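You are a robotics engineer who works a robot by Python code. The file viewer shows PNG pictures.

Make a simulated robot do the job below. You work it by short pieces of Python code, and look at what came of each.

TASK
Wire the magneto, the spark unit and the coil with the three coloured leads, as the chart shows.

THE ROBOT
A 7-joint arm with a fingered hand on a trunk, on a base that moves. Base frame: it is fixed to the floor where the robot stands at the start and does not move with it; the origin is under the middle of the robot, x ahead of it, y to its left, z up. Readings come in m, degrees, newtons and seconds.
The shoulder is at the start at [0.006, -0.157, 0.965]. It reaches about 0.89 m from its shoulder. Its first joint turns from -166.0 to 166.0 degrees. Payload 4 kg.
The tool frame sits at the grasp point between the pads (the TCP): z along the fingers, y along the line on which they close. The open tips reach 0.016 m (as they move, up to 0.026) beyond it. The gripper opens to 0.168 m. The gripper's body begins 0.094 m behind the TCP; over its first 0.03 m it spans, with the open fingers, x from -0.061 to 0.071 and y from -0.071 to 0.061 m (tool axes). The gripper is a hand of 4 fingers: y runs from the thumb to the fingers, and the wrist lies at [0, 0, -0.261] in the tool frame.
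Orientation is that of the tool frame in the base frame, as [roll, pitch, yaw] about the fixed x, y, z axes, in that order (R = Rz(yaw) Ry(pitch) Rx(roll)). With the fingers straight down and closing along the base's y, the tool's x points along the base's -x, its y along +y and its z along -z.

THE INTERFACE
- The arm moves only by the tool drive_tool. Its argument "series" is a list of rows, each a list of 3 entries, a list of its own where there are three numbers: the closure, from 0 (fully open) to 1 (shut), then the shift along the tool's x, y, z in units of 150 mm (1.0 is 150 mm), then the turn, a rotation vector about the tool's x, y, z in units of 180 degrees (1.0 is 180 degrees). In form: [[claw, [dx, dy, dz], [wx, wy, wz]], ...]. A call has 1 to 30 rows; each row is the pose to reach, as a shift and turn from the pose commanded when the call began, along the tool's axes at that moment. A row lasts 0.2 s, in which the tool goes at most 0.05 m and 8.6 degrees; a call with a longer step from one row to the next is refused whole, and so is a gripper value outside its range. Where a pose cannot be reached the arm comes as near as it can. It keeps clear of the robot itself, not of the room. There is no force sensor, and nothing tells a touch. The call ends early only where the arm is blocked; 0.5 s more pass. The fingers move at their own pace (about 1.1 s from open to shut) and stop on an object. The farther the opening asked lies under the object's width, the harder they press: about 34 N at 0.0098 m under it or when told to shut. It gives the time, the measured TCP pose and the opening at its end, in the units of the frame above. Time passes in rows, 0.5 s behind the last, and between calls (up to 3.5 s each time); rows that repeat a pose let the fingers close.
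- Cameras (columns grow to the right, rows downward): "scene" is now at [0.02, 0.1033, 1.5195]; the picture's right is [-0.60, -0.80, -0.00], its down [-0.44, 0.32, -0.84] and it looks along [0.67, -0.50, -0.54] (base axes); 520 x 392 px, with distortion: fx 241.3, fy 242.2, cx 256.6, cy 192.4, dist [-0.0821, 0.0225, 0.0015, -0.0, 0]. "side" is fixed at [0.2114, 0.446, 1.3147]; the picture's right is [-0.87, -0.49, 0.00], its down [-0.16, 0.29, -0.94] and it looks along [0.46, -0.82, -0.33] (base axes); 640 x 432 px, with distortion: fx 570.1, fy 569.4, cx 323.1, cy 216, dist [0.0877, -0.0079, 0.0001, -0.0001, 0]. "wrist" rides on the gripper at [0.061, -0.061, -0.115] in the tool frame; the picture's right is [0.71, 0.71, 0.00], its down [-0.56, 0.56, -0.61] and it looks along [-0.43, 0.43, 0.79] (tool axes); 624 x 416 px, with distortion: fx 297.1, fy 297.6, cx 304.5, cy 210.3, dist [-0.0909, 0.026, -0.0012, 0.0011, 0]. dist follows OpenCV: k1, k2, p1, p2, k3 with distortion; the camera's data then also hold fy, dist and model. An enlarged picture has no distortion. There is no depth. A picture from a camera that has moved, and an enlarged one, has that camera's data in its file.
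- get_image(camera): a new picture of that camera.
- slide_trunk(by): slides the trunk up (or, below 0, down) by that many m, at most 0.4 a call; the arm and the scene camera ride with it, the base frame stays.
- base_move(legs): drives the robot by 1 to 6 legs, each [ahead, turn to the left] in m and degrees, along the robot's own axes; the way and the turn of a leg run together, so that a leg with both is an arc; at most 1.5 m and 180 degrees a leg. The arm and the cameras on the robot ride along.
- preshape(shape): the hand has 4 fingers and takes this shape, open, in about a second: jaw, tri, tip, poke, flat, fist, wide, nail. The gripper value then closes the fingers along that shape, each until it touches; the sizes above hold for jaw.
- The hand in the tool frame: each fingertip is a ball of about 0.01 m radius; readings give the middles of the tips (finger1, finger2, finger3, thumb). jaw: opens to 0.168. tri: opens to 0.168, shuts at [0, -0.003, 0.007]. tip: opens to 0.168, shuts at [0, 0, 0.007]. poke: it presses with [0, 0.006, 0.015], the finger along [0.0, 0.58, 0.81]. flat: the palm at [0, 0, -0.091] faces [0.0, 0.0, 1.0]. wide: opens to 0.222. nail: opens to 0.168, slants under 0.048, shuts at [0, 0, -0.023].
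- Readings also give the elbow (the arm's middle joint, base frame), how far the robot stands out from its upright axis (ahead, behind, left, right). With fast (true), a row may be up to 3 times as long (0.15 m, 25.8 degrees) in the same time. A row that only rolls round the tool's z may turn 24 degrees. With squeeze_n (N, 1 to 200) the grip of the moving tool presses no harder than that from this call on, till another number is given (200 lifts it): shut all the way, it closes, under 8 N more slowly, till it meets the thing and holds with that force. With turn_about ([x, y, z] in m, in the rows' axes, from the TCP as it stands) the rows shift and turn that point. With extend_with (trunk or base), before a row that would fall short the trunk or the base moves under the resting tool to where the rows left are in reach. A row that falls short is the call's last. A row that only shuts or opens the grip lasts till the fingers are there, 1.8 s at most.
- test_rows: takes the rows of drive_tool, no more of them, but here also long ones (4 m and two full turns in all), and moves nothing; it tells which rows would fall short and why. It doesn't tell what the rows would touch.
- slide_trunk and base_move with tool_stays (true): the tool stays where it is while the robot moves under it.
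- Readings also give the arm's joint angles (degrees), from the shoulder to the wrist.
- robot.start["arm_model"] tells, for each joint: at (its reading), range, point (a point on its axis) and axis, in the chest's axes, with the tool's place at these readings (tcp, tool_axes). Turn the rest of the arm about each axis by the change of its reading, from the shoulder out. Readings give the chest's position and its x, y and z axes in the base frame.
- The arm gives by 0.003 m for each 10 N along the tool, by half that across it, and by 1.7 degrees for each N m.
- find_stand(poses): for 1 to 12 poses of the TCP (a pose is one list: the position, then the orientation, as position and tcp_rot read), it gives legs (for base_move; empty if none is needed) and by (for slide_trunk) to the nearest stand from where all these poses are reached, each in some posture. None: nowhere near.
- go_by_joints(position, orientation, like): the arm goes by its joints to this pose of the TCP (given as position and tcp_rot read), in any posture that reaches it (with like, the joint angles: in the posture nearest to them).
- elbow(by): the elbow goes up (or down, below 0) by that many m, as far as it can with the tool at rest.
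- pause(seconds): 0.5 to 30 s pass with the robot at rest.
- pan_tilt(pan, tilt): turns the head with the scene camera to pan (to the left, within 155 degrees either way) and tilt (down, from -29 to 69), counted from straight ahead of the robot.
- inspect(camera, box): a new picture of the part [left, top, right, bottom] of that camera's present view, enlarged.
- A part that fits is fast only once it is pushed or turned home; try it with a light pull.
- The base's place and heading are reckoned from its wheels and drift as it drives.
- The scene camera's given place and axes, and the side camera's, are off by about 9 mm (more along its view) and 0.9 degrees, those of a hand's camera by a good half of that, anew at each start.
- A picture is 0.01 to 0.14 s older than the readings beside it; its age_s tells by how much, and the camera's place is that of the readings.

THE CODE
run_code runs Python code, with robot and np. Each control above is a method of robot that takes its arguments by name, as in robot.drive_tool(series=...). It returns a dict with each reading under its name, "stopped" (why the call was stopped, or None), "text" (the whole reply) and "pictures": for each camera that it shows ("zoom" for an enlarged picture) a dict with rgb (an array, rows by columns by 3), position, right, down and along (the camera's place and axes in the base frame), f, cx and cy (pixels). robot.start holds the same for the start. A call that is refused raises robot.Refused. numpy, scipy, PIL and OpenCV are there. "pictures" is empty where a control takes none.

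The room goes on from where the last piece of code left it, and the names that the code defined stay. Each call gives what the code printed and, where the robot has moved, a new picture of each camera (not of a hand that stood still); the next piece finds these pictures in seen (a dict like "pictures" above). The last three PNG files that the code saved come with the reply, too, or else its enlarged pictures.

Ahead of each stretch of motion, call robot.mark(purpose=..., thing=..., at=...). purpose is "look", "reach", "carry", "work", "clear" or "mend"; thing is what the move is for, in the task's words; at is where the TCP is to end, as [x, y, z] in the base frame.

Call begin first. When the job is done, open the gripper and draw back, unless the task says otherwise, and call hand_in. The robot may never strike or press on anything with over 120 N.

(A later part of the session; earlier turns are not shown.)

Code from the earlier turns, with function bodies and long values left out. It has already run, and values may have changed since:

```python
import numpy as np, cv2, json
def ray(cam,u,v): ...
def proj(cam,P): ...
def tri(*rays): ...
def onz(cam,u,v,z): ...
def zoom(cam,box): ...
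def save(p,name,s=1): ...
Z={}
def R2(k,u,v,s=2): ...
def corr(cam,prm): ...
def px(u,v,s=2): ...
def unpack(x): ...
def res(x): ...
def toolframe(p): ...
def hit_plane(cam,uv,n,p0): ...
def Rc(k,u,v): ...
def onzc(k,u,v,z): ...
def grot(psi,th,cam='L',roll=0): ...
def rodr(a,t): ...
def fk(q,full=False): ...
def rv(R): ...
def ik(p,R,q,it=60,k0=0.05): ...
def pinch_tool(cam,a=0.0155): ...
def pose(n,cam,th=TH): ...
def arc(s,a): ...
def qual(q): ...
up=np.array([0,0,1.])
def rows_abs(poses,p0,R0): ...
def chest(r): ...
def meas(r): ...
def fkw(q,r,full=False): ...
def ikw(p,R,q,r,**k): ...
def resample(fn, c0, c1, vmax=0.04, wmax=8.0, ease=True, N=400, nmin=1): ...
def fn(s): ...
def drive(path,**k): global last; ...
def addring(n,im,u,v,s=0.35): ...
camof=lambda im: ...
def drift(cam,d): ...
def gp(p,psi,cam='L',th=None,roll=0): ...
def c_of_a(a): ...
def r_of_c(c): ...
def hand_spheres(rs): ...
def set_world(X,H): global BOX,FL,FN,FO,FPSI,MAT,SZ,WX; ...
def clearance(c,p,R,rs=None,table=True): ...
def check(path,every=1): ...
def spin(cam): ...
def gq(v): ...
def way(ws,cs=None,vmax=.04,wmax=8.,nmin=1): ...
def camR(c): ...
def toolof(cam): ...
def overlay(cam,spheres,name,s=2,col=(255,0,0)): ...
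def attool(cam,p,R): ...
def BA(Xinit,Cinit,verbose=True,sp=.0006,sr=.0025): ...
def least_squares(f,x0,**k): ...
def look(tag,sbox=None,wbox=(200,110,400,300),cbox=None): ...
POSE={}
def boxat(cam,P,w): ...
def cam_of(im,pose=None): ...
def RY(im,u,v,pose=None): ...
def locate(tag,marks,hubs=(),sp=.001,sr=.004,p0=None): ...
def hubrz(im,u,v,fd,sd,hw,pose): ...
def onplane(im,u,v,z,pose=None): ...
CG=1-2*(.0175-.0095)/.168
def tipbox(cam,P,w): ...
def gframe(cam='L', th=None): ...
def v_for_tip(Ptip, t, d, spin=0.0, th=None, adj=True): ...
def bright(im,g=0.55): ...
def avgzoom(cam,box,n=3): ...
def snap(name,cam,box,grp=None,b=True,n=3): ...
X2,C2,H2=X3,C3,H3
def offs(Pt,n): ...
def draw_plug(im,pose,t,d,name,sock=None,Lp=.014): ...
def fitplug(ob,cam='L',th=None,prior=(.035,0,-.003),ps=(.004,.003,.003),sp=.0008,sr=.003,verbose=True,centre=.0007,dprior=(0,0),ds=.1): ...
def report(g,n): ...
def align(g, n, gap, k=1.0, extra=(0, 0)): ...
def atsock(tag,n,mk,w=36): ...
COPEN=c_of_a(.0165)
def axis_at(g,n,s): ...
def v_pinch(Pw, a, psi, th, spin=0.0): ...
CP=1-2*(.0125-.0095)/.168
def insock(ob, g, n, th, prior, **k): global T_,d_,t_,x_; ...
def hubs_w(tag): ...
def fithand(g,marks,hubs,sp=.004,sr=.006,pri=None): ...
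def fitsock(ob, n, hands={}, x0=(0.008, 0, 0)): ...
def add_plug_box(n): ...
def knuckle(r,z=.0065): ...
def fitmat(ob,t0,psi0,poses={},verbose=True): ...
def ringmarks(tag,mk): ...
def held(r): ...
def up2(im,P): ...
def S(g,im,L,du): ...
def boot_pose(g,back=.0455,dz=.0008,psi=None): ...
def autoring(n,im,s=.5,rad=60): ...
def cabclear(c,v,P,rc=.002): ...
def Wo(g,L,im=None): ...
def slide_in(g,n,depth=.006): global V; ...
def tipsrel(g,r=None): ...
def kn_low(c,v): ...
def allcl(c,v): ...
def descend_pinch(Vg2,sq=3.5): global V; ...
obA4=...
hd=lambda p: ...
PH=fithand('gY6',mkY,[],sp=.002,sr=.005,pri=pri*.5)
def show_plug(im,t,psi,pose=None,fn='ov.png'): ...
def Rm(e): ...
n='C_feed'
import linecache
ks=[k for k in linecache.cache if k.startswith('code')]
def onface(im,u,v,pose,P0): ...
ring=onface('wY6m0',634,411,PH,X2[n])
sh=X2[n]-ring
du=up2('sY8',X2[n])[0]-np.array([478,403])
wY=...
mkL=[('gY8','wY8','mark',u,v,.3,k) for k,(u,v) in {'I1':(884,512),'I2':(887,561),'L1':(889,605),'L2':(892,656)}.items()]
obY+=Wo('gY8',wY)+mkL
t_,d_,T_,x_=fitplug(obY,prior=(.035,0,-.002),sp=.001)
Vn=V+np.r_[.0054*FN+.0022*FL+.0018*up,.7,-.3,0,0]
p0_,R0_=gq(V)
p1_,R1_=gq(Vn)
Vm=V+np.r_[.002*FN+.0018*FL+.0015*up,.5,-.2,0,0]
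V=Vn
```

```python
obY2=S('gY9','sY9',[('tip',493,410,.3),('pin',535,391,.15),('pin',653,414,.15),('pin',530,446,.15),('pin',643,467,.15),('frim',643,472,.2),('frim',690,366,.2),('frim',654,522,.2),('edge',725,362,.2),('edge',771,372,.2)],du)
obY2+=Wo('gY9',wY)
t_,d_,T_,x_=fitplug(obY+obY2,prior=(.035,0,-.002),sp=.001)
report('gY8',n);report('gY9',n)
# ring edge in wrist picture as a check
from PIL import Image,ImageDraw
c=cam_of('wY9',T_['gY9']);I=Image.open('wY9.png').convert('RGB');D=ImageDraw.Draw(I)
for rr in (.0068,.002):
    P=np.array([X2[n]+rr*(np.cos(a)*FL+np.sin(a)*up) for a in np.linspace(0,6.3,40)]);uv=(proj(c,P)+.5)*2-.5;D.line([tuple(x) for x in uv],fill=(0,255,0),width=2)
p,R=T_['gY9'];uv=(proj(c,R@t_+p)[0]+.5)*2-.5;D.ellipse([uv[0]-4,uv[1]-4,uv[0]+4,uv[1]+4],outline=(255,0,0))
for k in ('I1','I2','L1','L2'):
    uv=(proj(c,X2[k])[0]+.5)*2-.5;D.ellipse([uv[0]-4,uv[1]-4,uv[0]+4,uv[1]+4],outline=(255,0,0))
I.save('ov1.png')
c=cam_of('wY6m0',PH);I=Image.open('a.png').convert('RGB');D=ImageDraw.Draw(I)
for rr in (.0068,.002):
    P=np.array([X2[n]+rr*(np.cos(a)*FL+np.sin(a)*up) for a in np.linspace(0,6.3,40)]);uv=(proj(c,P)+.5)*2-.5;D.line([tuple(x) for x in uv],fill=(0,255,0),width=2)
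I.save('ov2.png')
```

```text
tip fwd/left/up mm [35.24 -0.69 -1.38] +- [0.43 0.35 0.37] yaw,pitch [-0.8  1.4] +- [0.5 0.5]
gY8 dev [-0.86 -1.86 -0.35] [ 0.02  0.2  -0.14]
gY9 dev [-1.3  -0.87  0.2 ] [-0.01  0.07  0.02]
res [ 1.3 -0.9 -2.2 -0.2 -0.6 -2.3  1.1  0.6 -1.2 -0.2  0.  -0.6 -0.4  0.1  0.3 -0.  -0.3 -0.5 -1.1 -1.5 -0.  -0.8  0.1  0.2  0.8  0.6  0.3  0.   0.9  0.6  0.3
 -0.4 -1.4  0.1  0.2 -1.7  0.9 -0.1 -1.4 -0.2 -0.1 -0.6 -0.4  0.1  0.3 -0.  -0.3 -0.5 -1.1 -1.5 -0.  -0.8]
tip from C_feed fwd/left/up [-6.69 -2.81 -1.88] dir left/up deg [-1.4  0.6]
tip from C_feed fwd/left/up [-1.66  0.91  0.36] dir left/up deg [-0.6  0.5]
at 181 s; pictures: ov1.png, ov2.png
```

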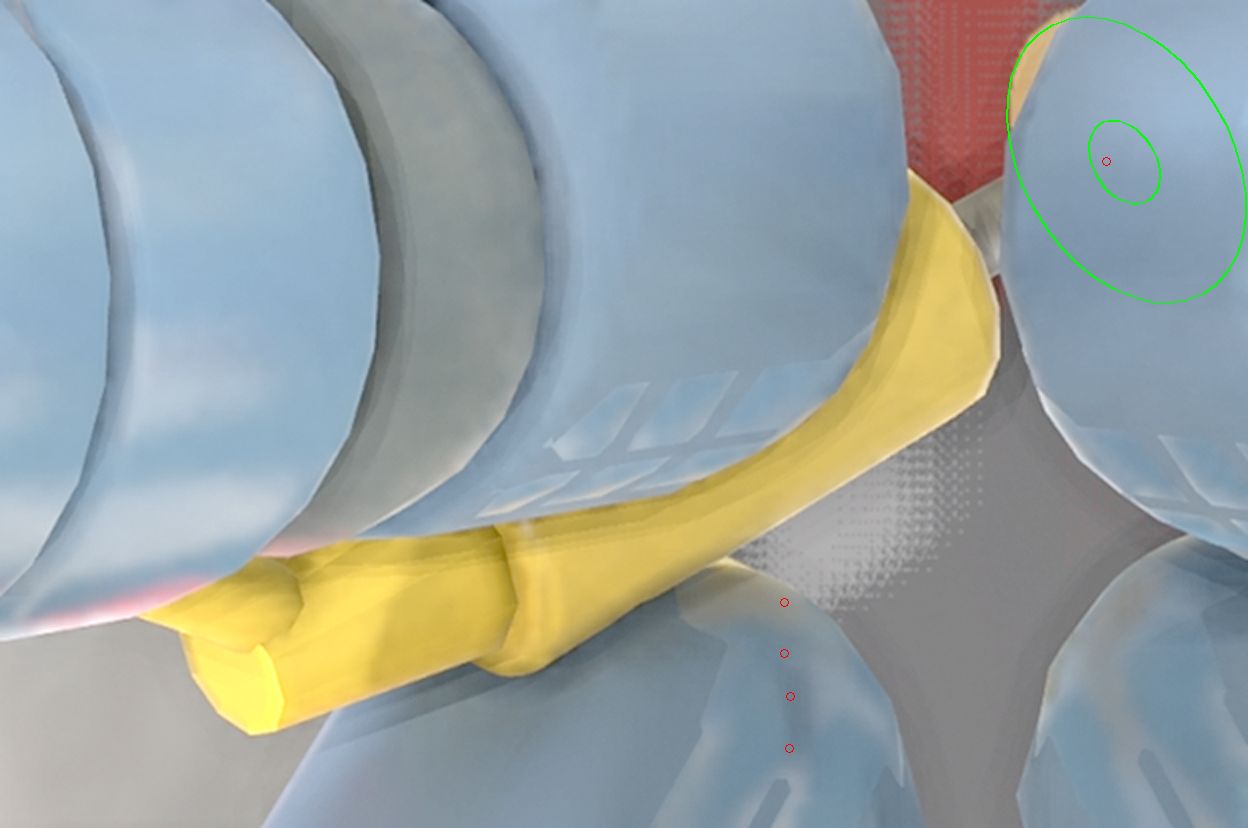

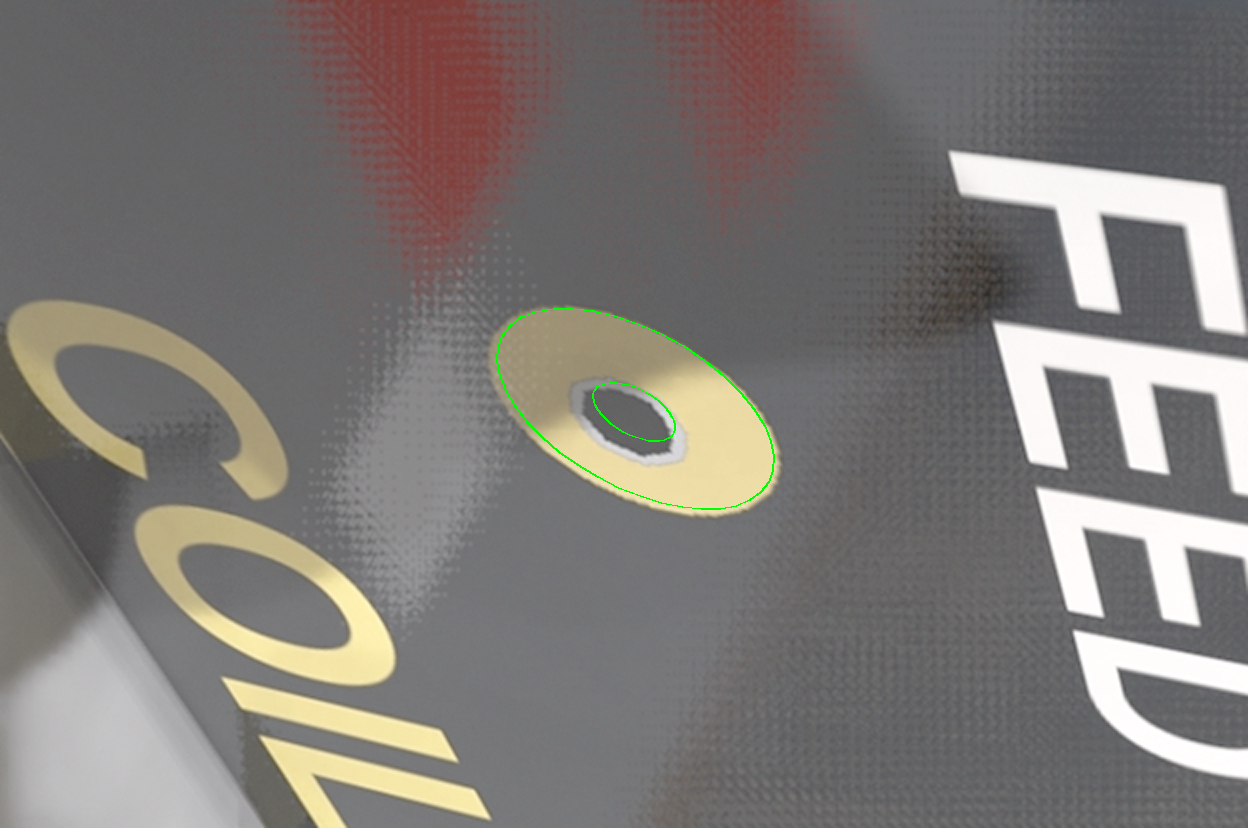

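```python
Va=V+np.r_[.0008*FN-.0007*FL-.0001*up,0,0,0,0];Vn=V+np.r_[.0068*FN-.0007*FL-.0001*up,0,0,0,0]
path=[(CG,)+gq(Va)]+way([Va,Vn],[CG]*2,vmax=.0018);print(len(path),clearance(*path[-1]))
drive(path);V=Vn
mkW=atsock('Y10',n,[])
```

```text
6 ((np.float64(1.8), 'coil', 'tip1'), (np.float64(39.7), 'tip2'))
t 182.8 pos [ 0.72   -0.4679  0.8661] err mm [0.9 1.6 0.1] deg [0.15 0.13 0.1 ] w 0.0174 q [77.0, -64.7, 45.4, 90.3, -29.2, 0.2, 18.4] chest z 1.0441
tips [[0.0158, 0.0001, 0.0049], [-0.0002, 0.016, 0.0046], [-0.0147, 0.0003, 0.0051], [-0.0005, -0.0161, 0.0059]]
at 183 s; pictures: scene, wrist, side, sY10.png, wY10.png
```

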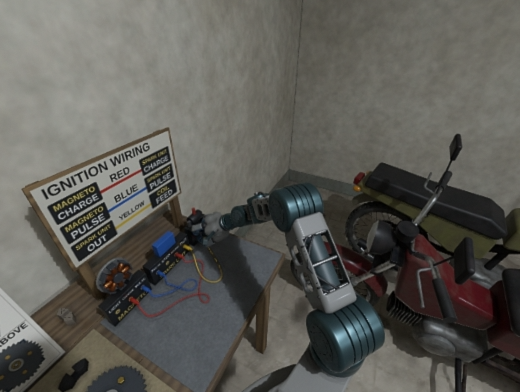

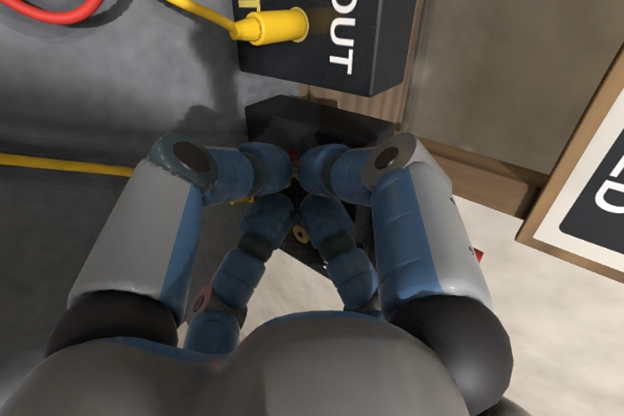

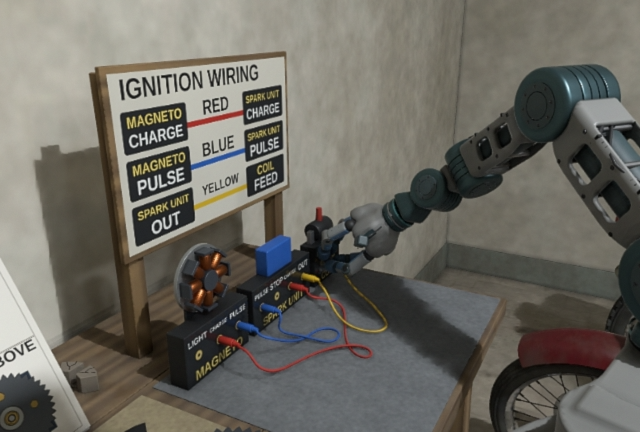

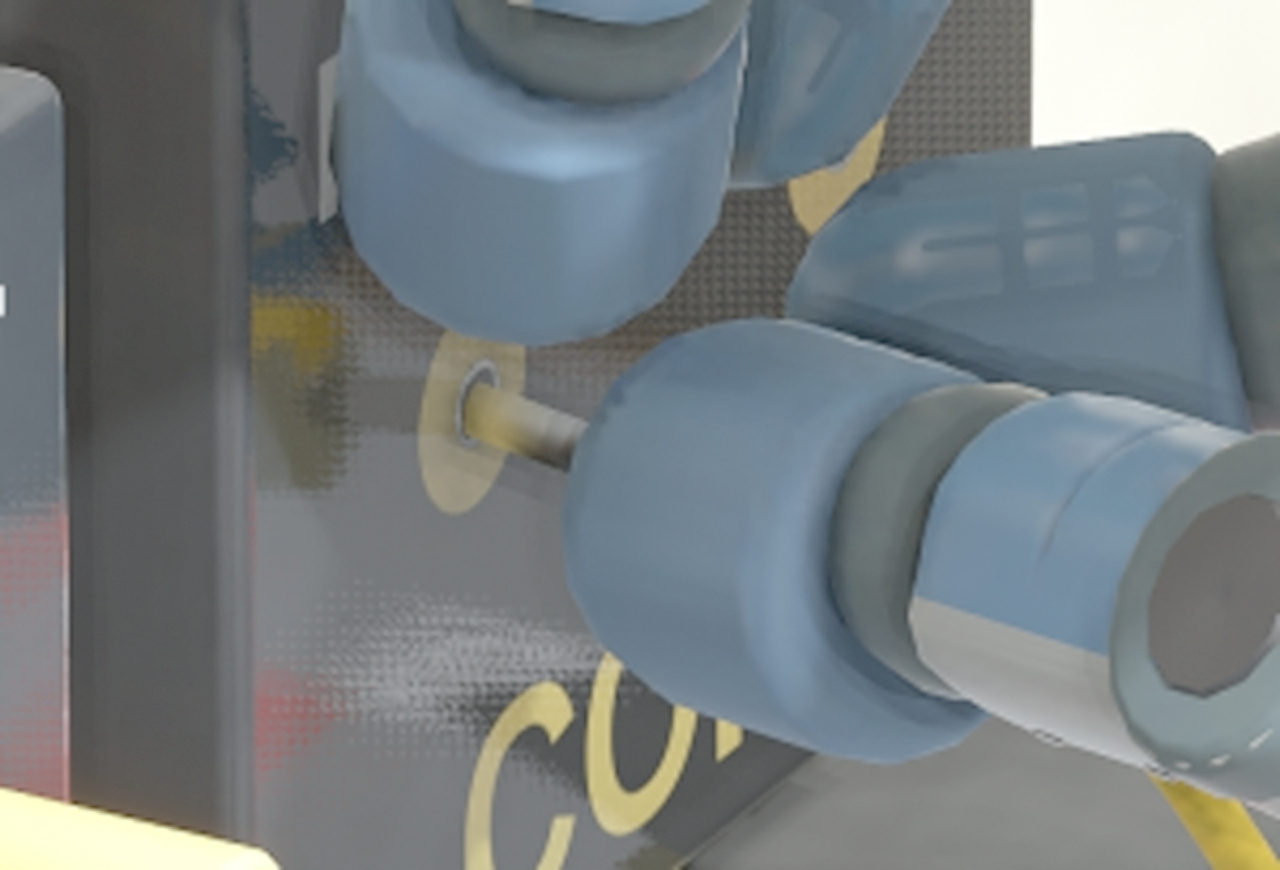

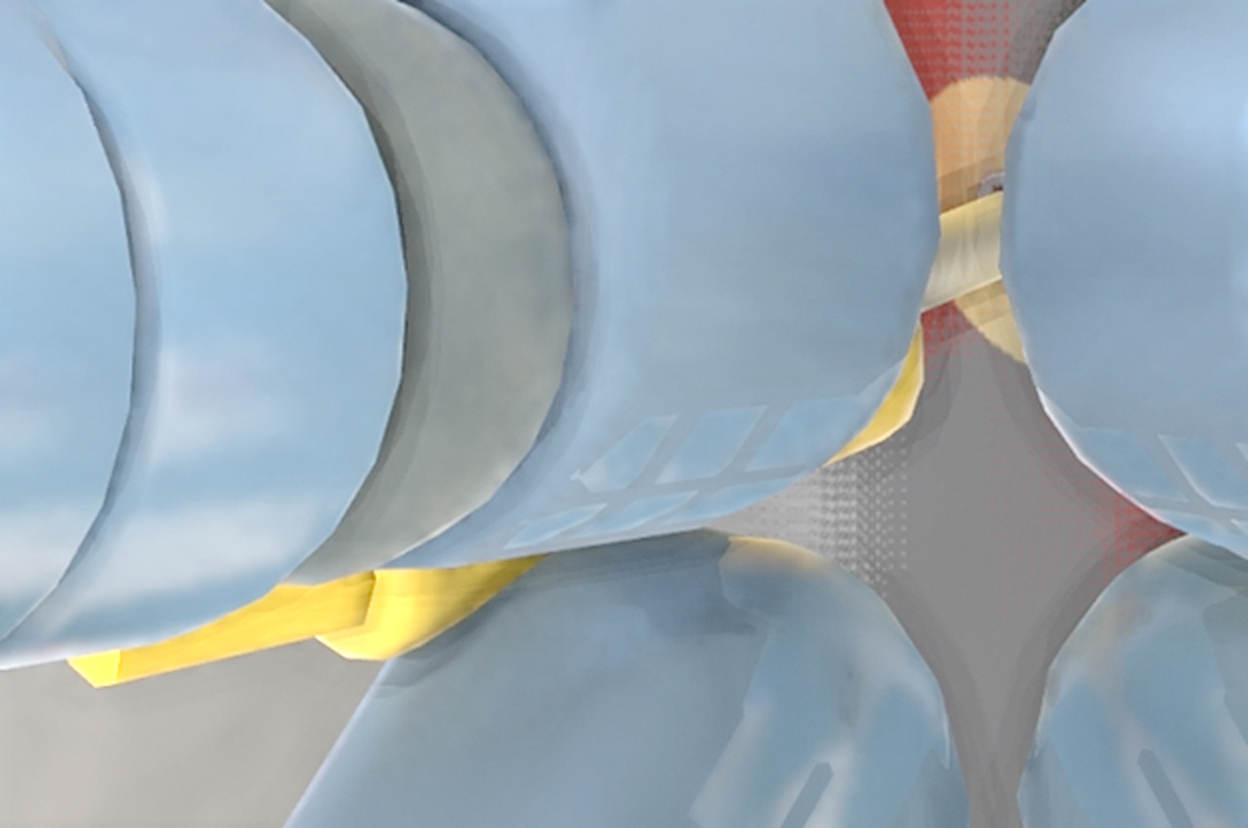

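```python
u,v=proj(cam_of('wY10f'),X2['C_earth'])[0];snap('wY10e','wrist',[u-52,v-35,u+52,v+35],'gY10')
uv=autoring('C_earth','wY10e',rad=130)
mk=[('gY10','wY10e','mark',uv[0]*2+.5,uv[1]*2+.5,.2,'C_earth')] if uv is not None else []
ob3=S('gY10','sY10',[('pin',490,384,.15),('pin',585,421,.15),('pin',480,441,.15),('pin',568,471,.15)],du)
ob3+=Wo('gY10',[('edge',830,463,.12),('edge',540,560,.12),('edge',440,632,.12),('frim',922,345,.2),('frim',910,405,.2),('pin',942,211,.15),('pin',1000,191,.15),('pin',925,309,.15),('pin',998,279,.15),('rrim',375,659,.3),('rrim',320,637,.3)])+mk+[('gY10','','thru',0,0,.4,n)]
t3,d3,T3,x3=fitplug(ob3,prior=(.033,0,-.002),ps=(.01,.01,.01),sp=.0015,centre=.01,ds=.3)
p,R=T3['gY10'];print('tip',offs(R@t3+p,n),np.round(np.degrees([(R@d3)@FL,(R@d3)[2]]),1),'boot',offs(R@(t3-.0455*d3)+p,n))
```

```text
not in view C_earth
tip fwd/left/up mm [30.84 -0.97 -0.57] +- [1.33 0.78 0.87] yaw,pitch [-6.2  5.8] +- [1.8 2.2]
gY10 dev [ 0.03 -0.7  -1.07] [-0.    0.   -0.01]
res [-0.3 -1.1  0.  -1.   1.5 -5.5  3.4  0.3  0.1 -0.1 -0.5 -0.2 -0.5  1.4  0.3 -0.7 -0.6]
tip [ 2.1   0.04 -0.11] [-6.  5.] boot [-42.97   4.82  -4.09]
at 183 s; pictures: wY10e.png
```

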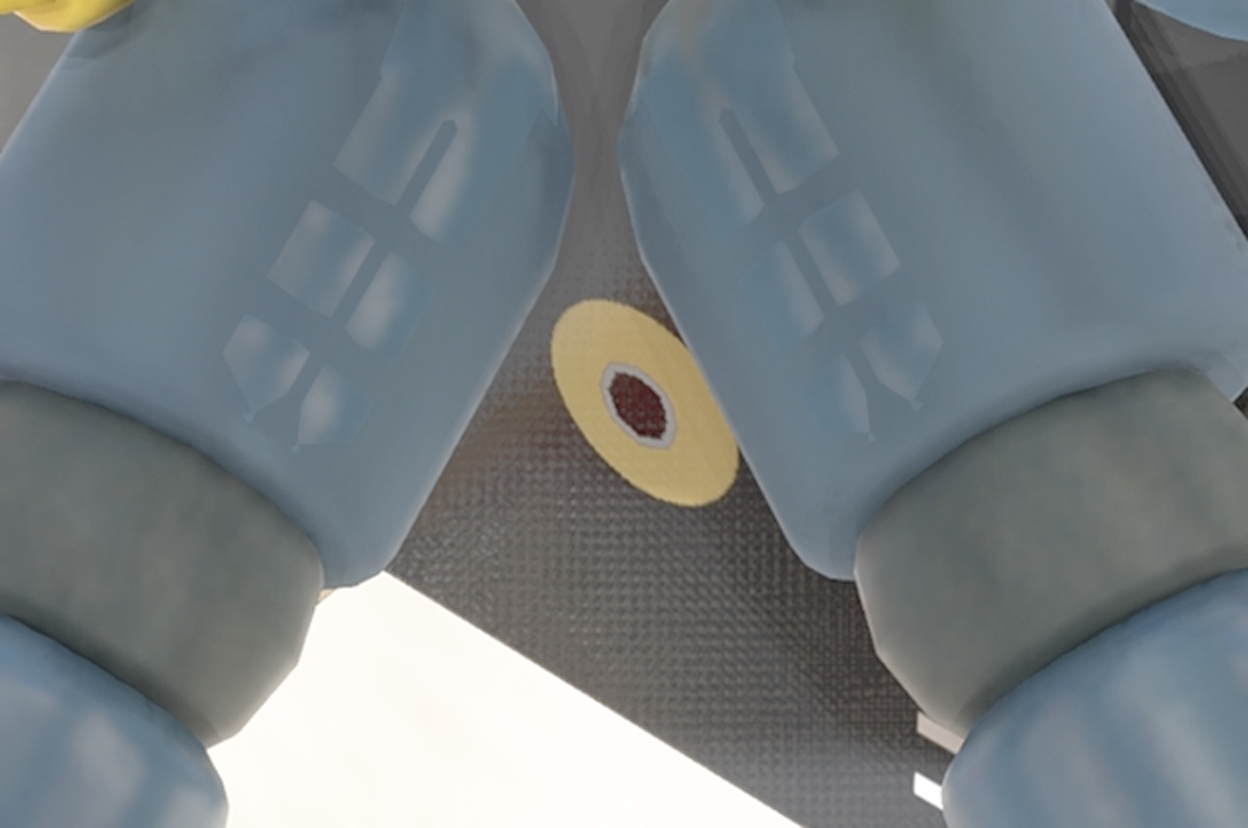

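```python
mk=[('gY10','wY10e','mark',645.5,402.5,.2,'C_earth')]
ob3=S('gY10','sY10',[('pin',490,384,.15),('pin',585,421,.15),('pin',480,441,.15),('pin',568,471,.15)],du)
ob3+=Wo('gY10',[('edge',830,463,.12),('edge',885,438,.12),('edge',410,649,.2),('frim',922,345,.2),('frim',910,405,.2),('pin',942,211,.15),('pin',1000,191,.15),('pin',925,309,.15),('pin',998,279,.15),('rrim',375,659,.3),('rrim',320,637,.3)])+mk+[('gY10','','thru',0,0,.4,n)]
t3,d3,T3,x3=fitplug(ob3,prior=(.033,0,-.002),ps=(.01,.01,.01),sp=.0015,centre=.01,ds=.3)
p,R=T3['gY10'];print('tip',offs(R@t3+p,n),np.round(np.degrees([(R@d3)@FL,(R@d3)[2]]),1),'boot',offs(R@(t3-.0455*d3)+p,n))
t_,d_,T_=t3,d3,T3;tipsrel('gY10')
snap('cY10','scene',boxat('scene',X2[n]-.02*FN,36))
snap('sY10b','side',boxat('side',X2[n]-.03*FN-.02*up,90))
```

```text
tip fwd/left/up mm [31.78 -1.43 -1.16] +- [0.86 0.5  0.58] yaw,pitch [-4.6  6.3] +- [1.7 2.2]
gY10 dev [-1.07 -0.26 -0.54] [ 0.01  0.   -0.02]
res [-0.1 -1.2 -0.1 -0.9  0.3  0.   0.3  0.2 -0.5  0.1 -0.7 -0.5 -0.4 -0.2 -0.2  0.1  0.1 -0.9 -0.5]
tip [ 1.95  0.04 -0.17] [-4.5  5.5] boot [-43.2    3.59  -4.56]
f1 [-15.2  11.1  25.4] from axis 27.7
f2 [-13.7 -11.4  25.3] from axis 27.8
f3 [-28.3 -11.6   9.7] from axis 15.1
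th [-30.5  10.    8.2] from axis 12.9
at 183 s; pictures: cY10.png, sY10b.png
```

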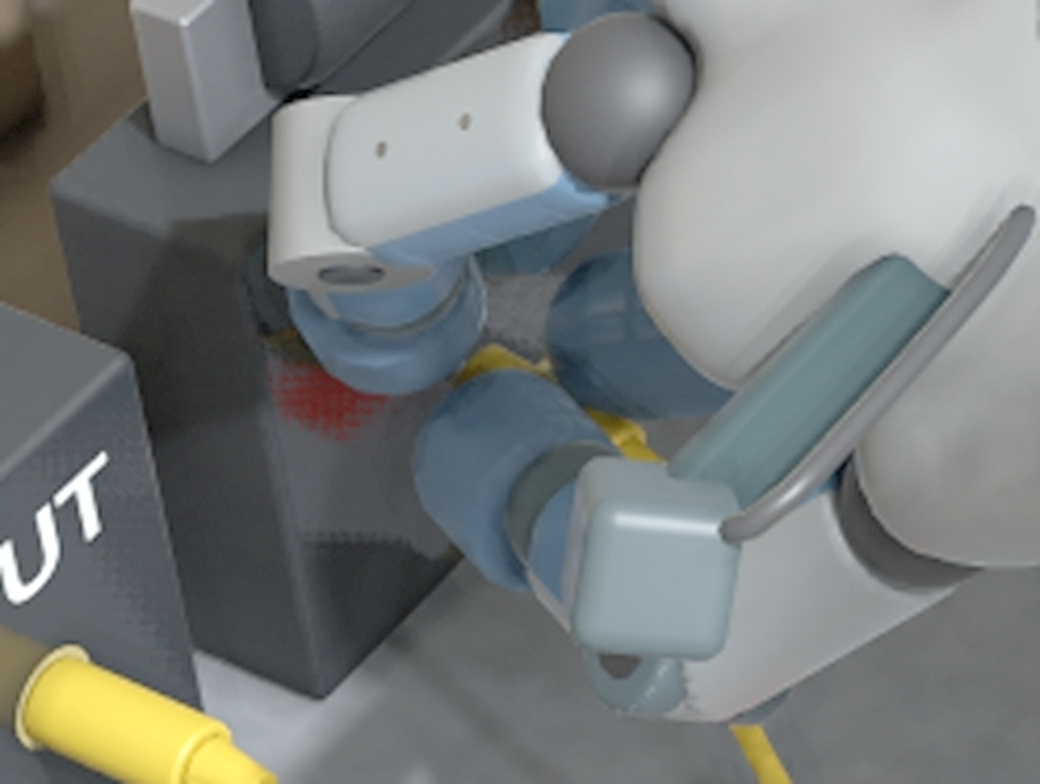

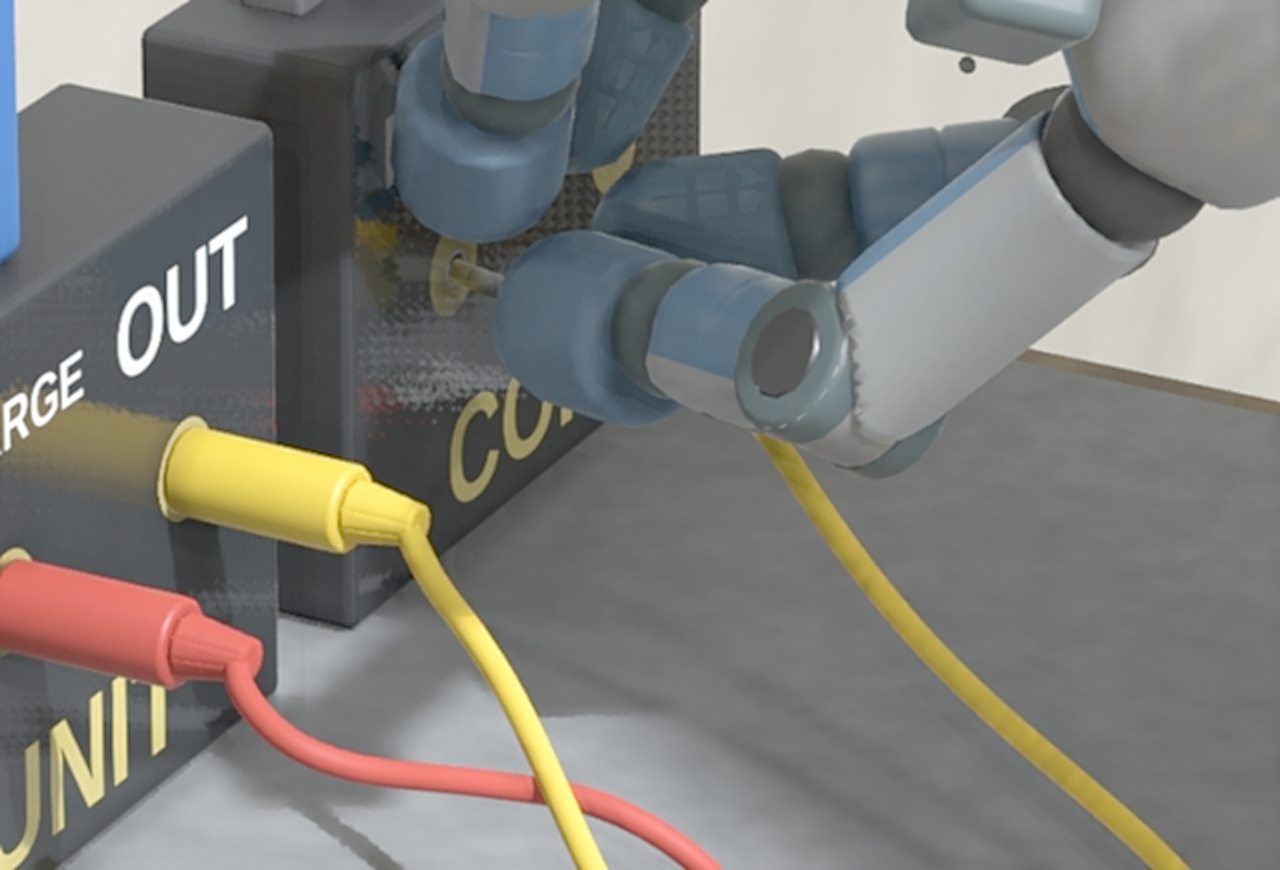

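```python
t4,d4,T4,x4=fitplug(obA4,prior=(.045,0,0),ps=(.01,.01,.01),sp=.001,centre=.01,ds=.3)
p,R=T4['gA4'];print('A4 tip',offs(R@t4+p,'S_out'),np.round(np.degrees([(R@d4)@FL,(R@d4)[2]]),1))
save(bright(Z['sA3']),'a.png',2);save(bright(Z['wA3']),'b.png',2);save(bright(Z['sA4']),'c.png',2)
print(offs(POSE['gA3'][0],'S_out'),offs(POSE['gY10'][0],n))
```

```text
tip fwd/left/up mm [46.05  0.39 -3.02] +- [0.48 0.39 0.43] yaw,pitch [-1.6  5.4] +- [0.9 0.9]
gA4 dev [-0.22 -0.46  0.57] [ 0.05  0.02 -0.05]
res [-0.  -0.6 -0.  -0.9 -0.4  0.6 -0.1 -0.4  0.1 -0.2 -0.1 -0.6 -0.2 -0.3 -0.2  0.1 -0.3 -0.7 -0.8  0.4 -0.2  0.5  0.2 -0.1]
A4 tip [ 3.1  -0.04  0.22] [-1.6 10.3]
[-26.07   0.77  17.05] [-24.49   1.64  18.44]
at 183 s; pictures: a.png, b.png, c.png
```

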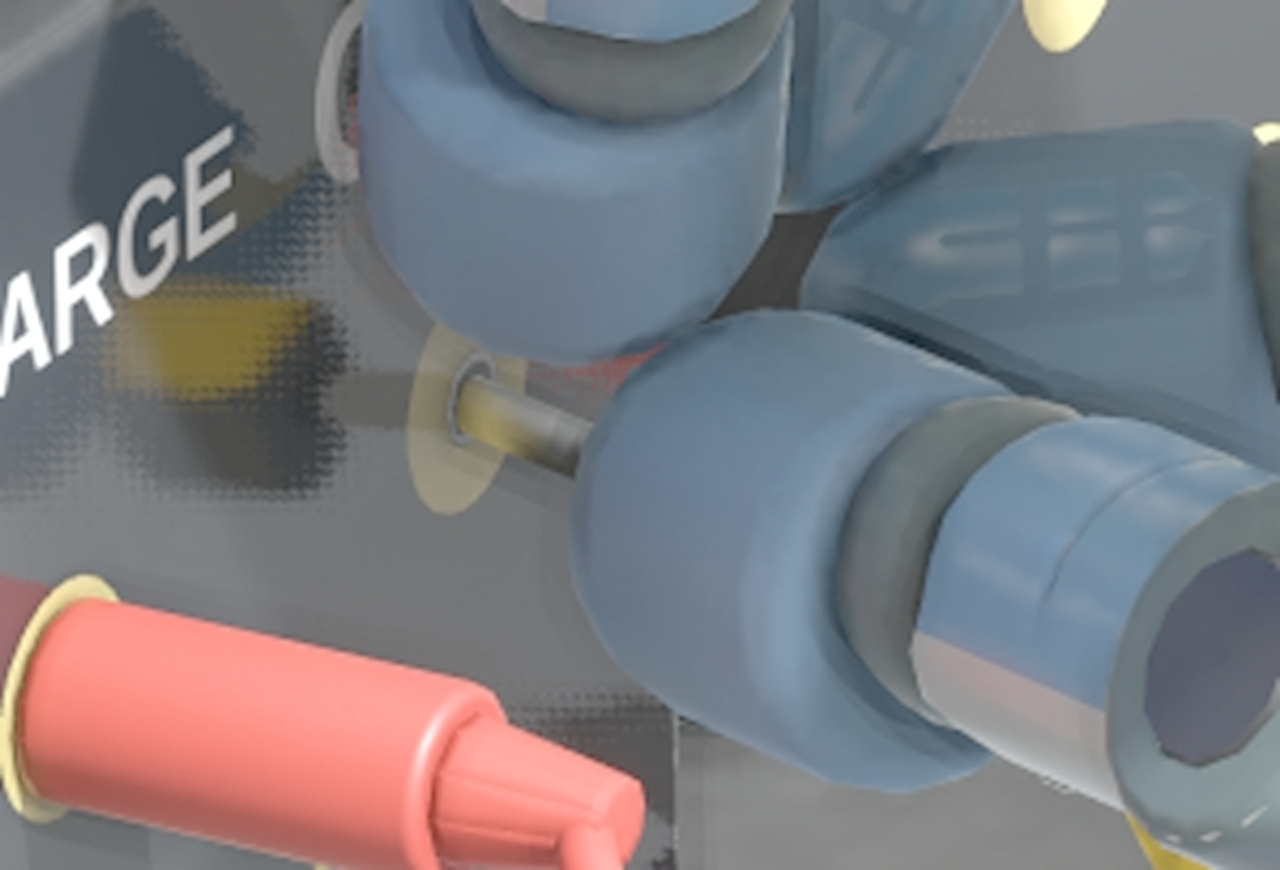

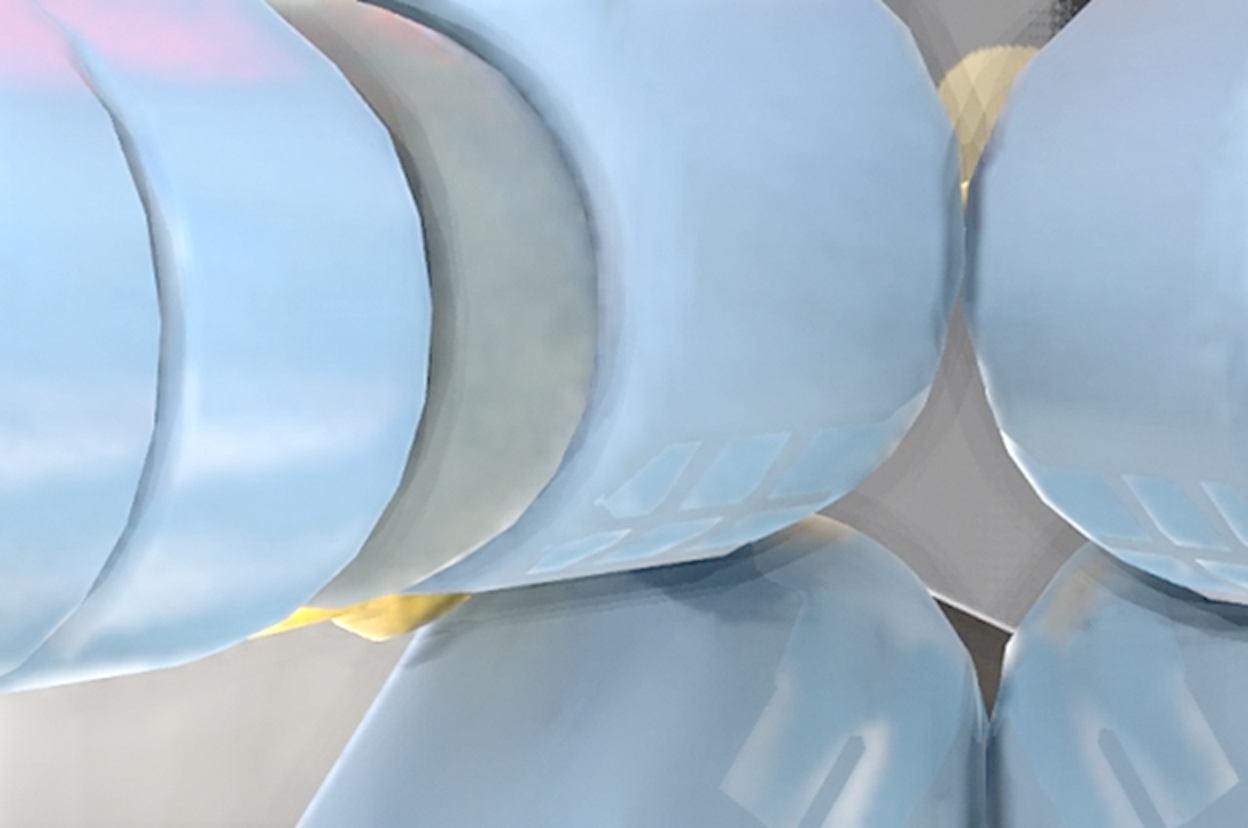

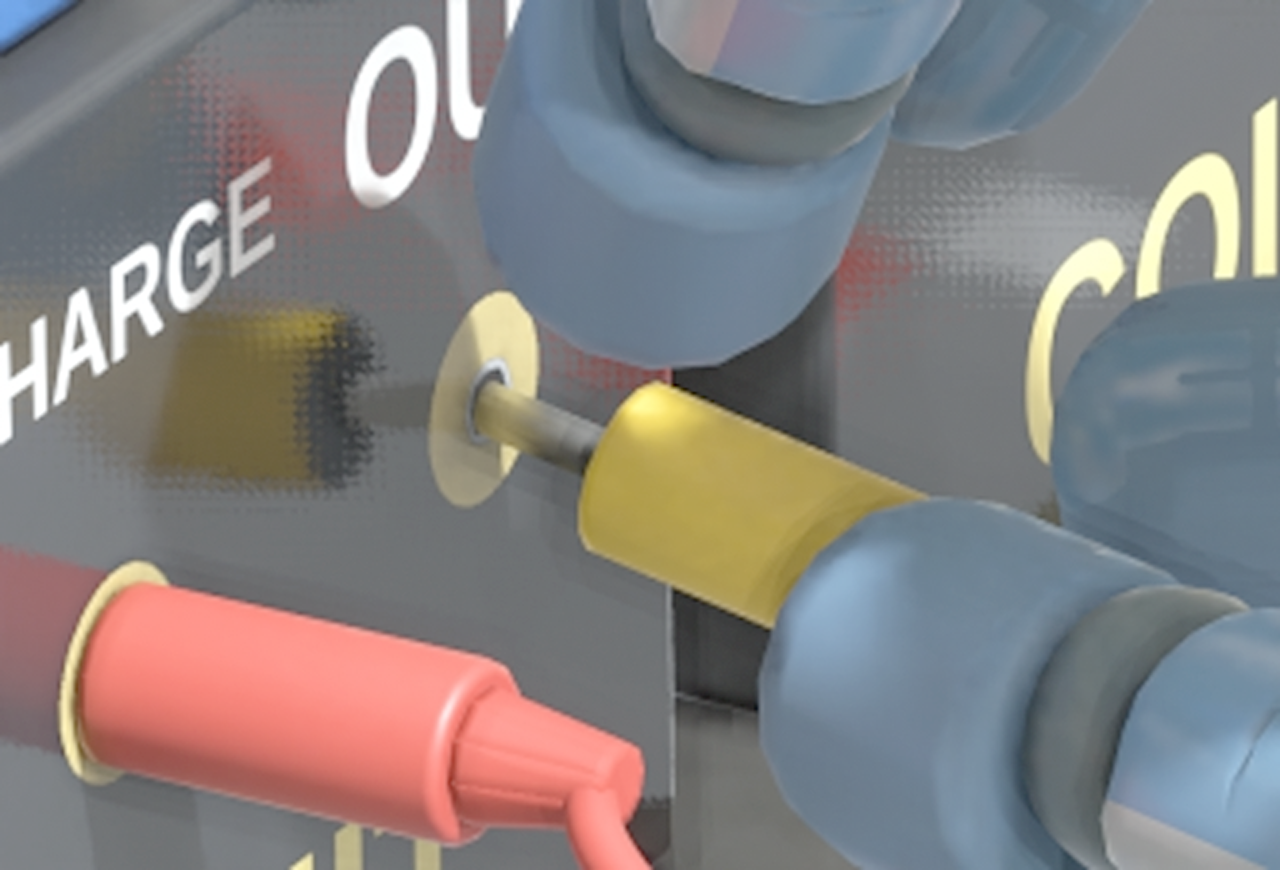

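```python
V0=V+np.r_[-.0006*FN+.0012*up+.0006*FL,0,0,0,0]
Vn=np.r_[X2[n]-.0435*FN+.0032*FL,-1.0,57,0,0];Vn[2]=.8470
path=[(COPEN,)+gq(V0)]*2+way([V0,V0+np.r_[-.007*FN+.0008*FL,-1,1.5,0,0],Vn],[COPEN]*3,vmax=.006,wmax=4)
print([clearance(*x)[0] for x in path])
robot.mark(purpose='reach',thing='boot of the yellow plug in coil FEED',at=list(map(float,gq(Vn+np.r_[-.008*up,0,5,0,0])[0])))
drive(path);V=Vn
mkW=atsock('Y11',n,['C_earth'],w=44)
```

```text
[(np.float64(-0.2), 'coil', 'tip1'), (np.float64(-0.2), 'coil', 'tip1'), (np.float64(2.6), 'coil', 'tip0'), (np.float64(8.1), 'coil', 'tip0'), (np.float64(13.5), 'coil', 'tip0'), (np.float64(16.0), 'coil', 'tip0')]
t 184.5 pos [ 0.7029 -0.4684  0.8647] err mm [ 0.2 -0.1  0.9] deg [-0.   -0.06  0.04] w 0.0271 q [81.8, -68.0, 46.1, 95.7, -31.9, -10.4, 15.4] chest z 1.0441
tips [[0.0228, 0.0001, 0.0076], [0.0003, 0.0222, 0.0076], [-0.0227, -0.0004, 0.007], [0.0001, -0.0233, 0.0071]]
not in view C_earth
at 184 s; pictures: scene, wrist, side, sY11.png, wY11.png
```

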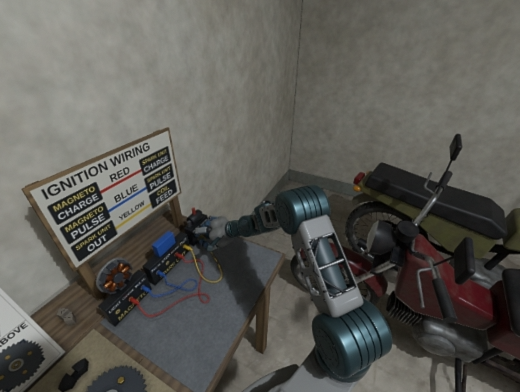

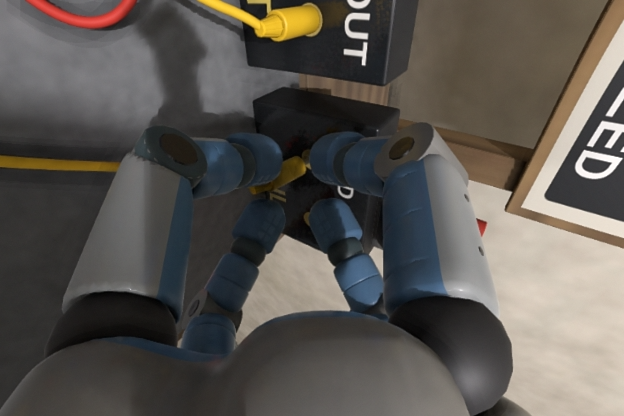

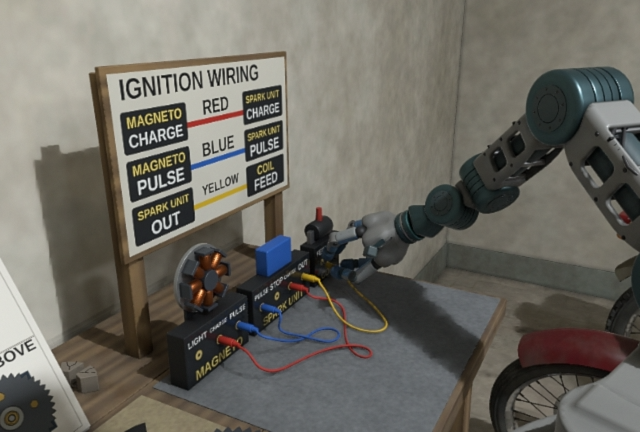

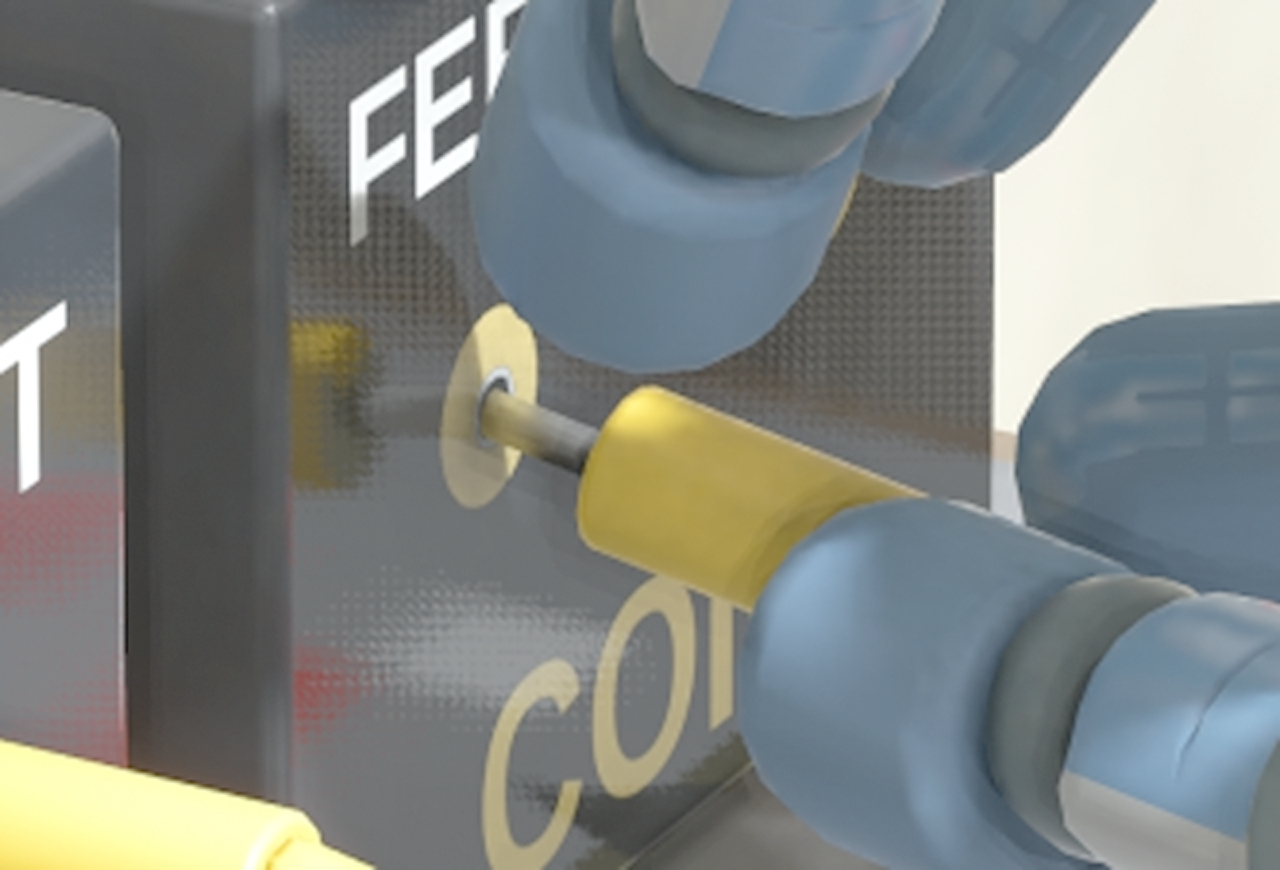

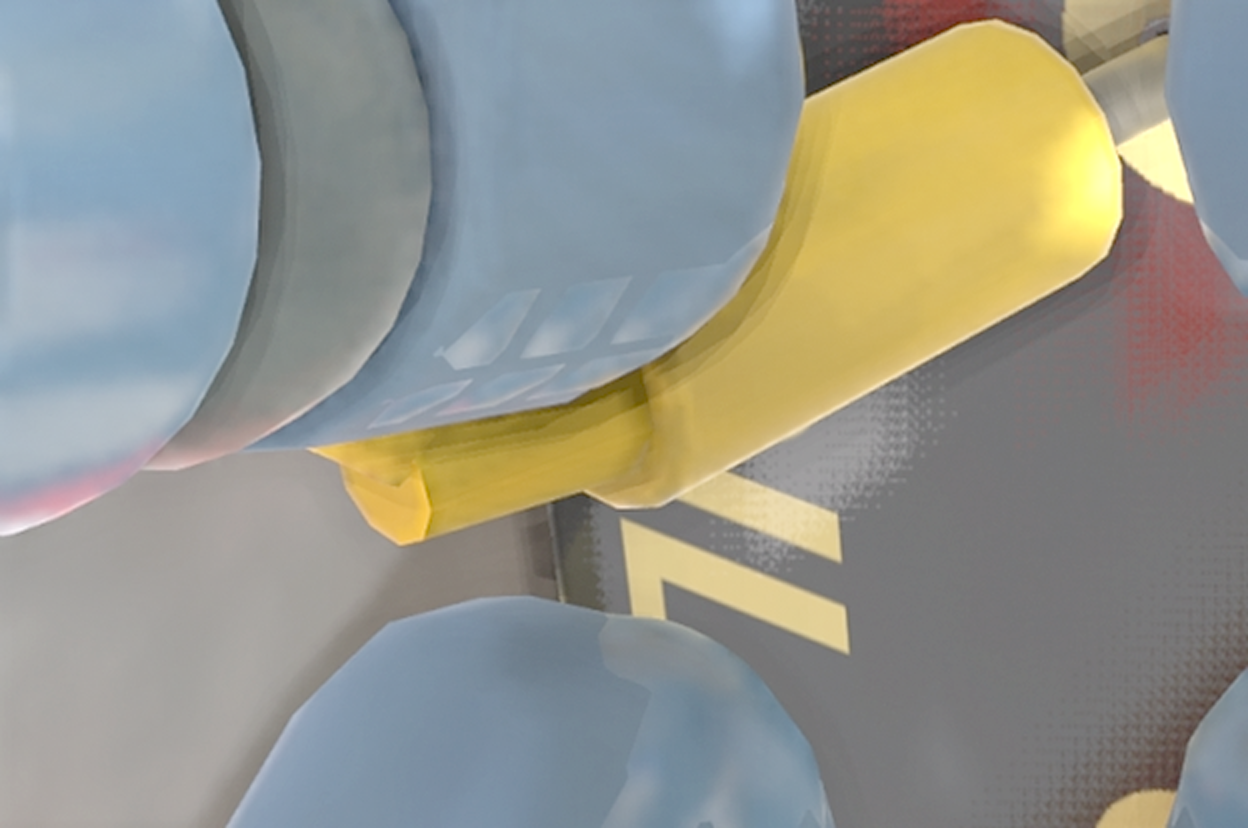

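```python
du5=du*36/44
ob4=S('gY11','sY11',[('pin',520,453,.15),('pin',578,475,.15),('pin',503,389,.15),('pin',598,430,.15),('frim',577,515,.2),('frim',622,404,.2),('edge',598,551,.15),('edge',750,611,.15),('edge',668,388,.15),('edge',922,496,.15)],du5)
ob4+=Wo('gY11',[('edge',1090,270,.12),('edge',690,490,.12),('edge',808,97,.12),('edge',968,24,.12),('frim',1050,48,.2),('frim',1122,185,.2),('pin',1084,75,.15),('pin',1165,36,.15),('pin',1120,145,.15),('back',385,490,.5),('rrim',640,509,.3)])
ob4+=[('gY11','wY11','mark',u,v,.3,k) for k,(u,v) in {'I1':(838,514),'I2':(842,563),'L1':(846,605),'L2':(850,655)}.items()]+[('gY11','','thru',0,0,.5,n)]
t_,d_,T_,x_=fitplug(ob4,prior=(.045,0,0),ps=(.01,.01,.01),sp=.001,centre=.01,ds=.3)
report('gY11',n)
p,R=T_['gY11'];eb=offs(R@(t_-.0455*d_)+p,n);print('boot',eb)
Vn=boot_pose('gY11',back=.0448,dz=-.0002);print(V,Vn);tipsrel('gY11')
print(allcl(COPEN,Vn),kn_low(COPEN,Vn))
```

```text
tip fwd/left/up mm [47.62 -0.72 -3.75] +- [0.55 0.4  0.46] yaw,pitch [-0.4  4.5] +- [0.7 0.7]
gY11 dev [-0.83 -0.98  0.21] [-0.08  0.1  -0.11]
res [ 0.7 -0.2 -0.4 -1.1  0.7  0.2  0.5 -1.   1.2 -0.2  0.2  0.2  1.3 -0.1 -0.5 -0.1 -0.5 -1.1 -0.2 -1.2 -0.1 -0.2  0.4 -0.4  0.7  0.1  0.3 -0.3  0.8  0.4 -1.
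  0.5]
tip from C_feed fwd/left/up [ 3.32 -0.39  0.02] dir left/up deg [-2.6  9.4]
boot [-41.52   1.66  -7.44]
boot [ 0.7028 -0.4698  0.84  ] yaw,pitch -1.46841591100741 9.443879460263416
[ 0.7001 -0.4683  0.847  -1.     57.      0.      0.    ] [ 0.7017 -0.4688  0.8361 -0.1615 63.      0.      0.    ]
f1 [-25.4  16.6  30.4] from axis 34.7
f2 [-25.4 -14.9  30.2] from axis 33.7
f3 [-47.6 -15.3   6.9] from axis 16.8
th [-47.8  17.    6.8] from axis 18.3
[(17.5, 'coil', 'tip0'), (28.5, 'coiltop', 'tip0'), (33.0, 'spark', 'dist0')] [np.float64(32.5), np.float64(32.8), np.float64(32.5), np.float64(32.8)]
at 184 s; pictures: none, as the robot has not moved
```

```python
Vn[1]+=.0001
path=way([V,Vn],[COPEN]*2,vmax=.0045,wmax=4)
drive(path+[(COPEN,)+gq(Vn)]+[(CP,)+gq(Vn)]*6,squeeze_n=15);V=Vn
mkW=atsock('Y12',n,['C_earth'],w=44)
```

```text
t 187.2 pos [ 0.7016 -0.4674  0.8525] err mm [-0.9  1.3 -0.5] deg [0.21 0.35 0.01] w 0.0102 q [85.1, -69.2, 52.0, 93.6, -37.6, -17.0, 10.5] chest z 1.0428
tips [[0.0098, -0.0002, 0.0036], [-0.0002, 0.0113, 0.0043], [-0.0174, -0.0003, 0.0063], [0.0, -0.014, 0.0077]]
not in view C_earth
at 187 s; pictures: scene, wrist, side, sY12.png, wY12.png
```

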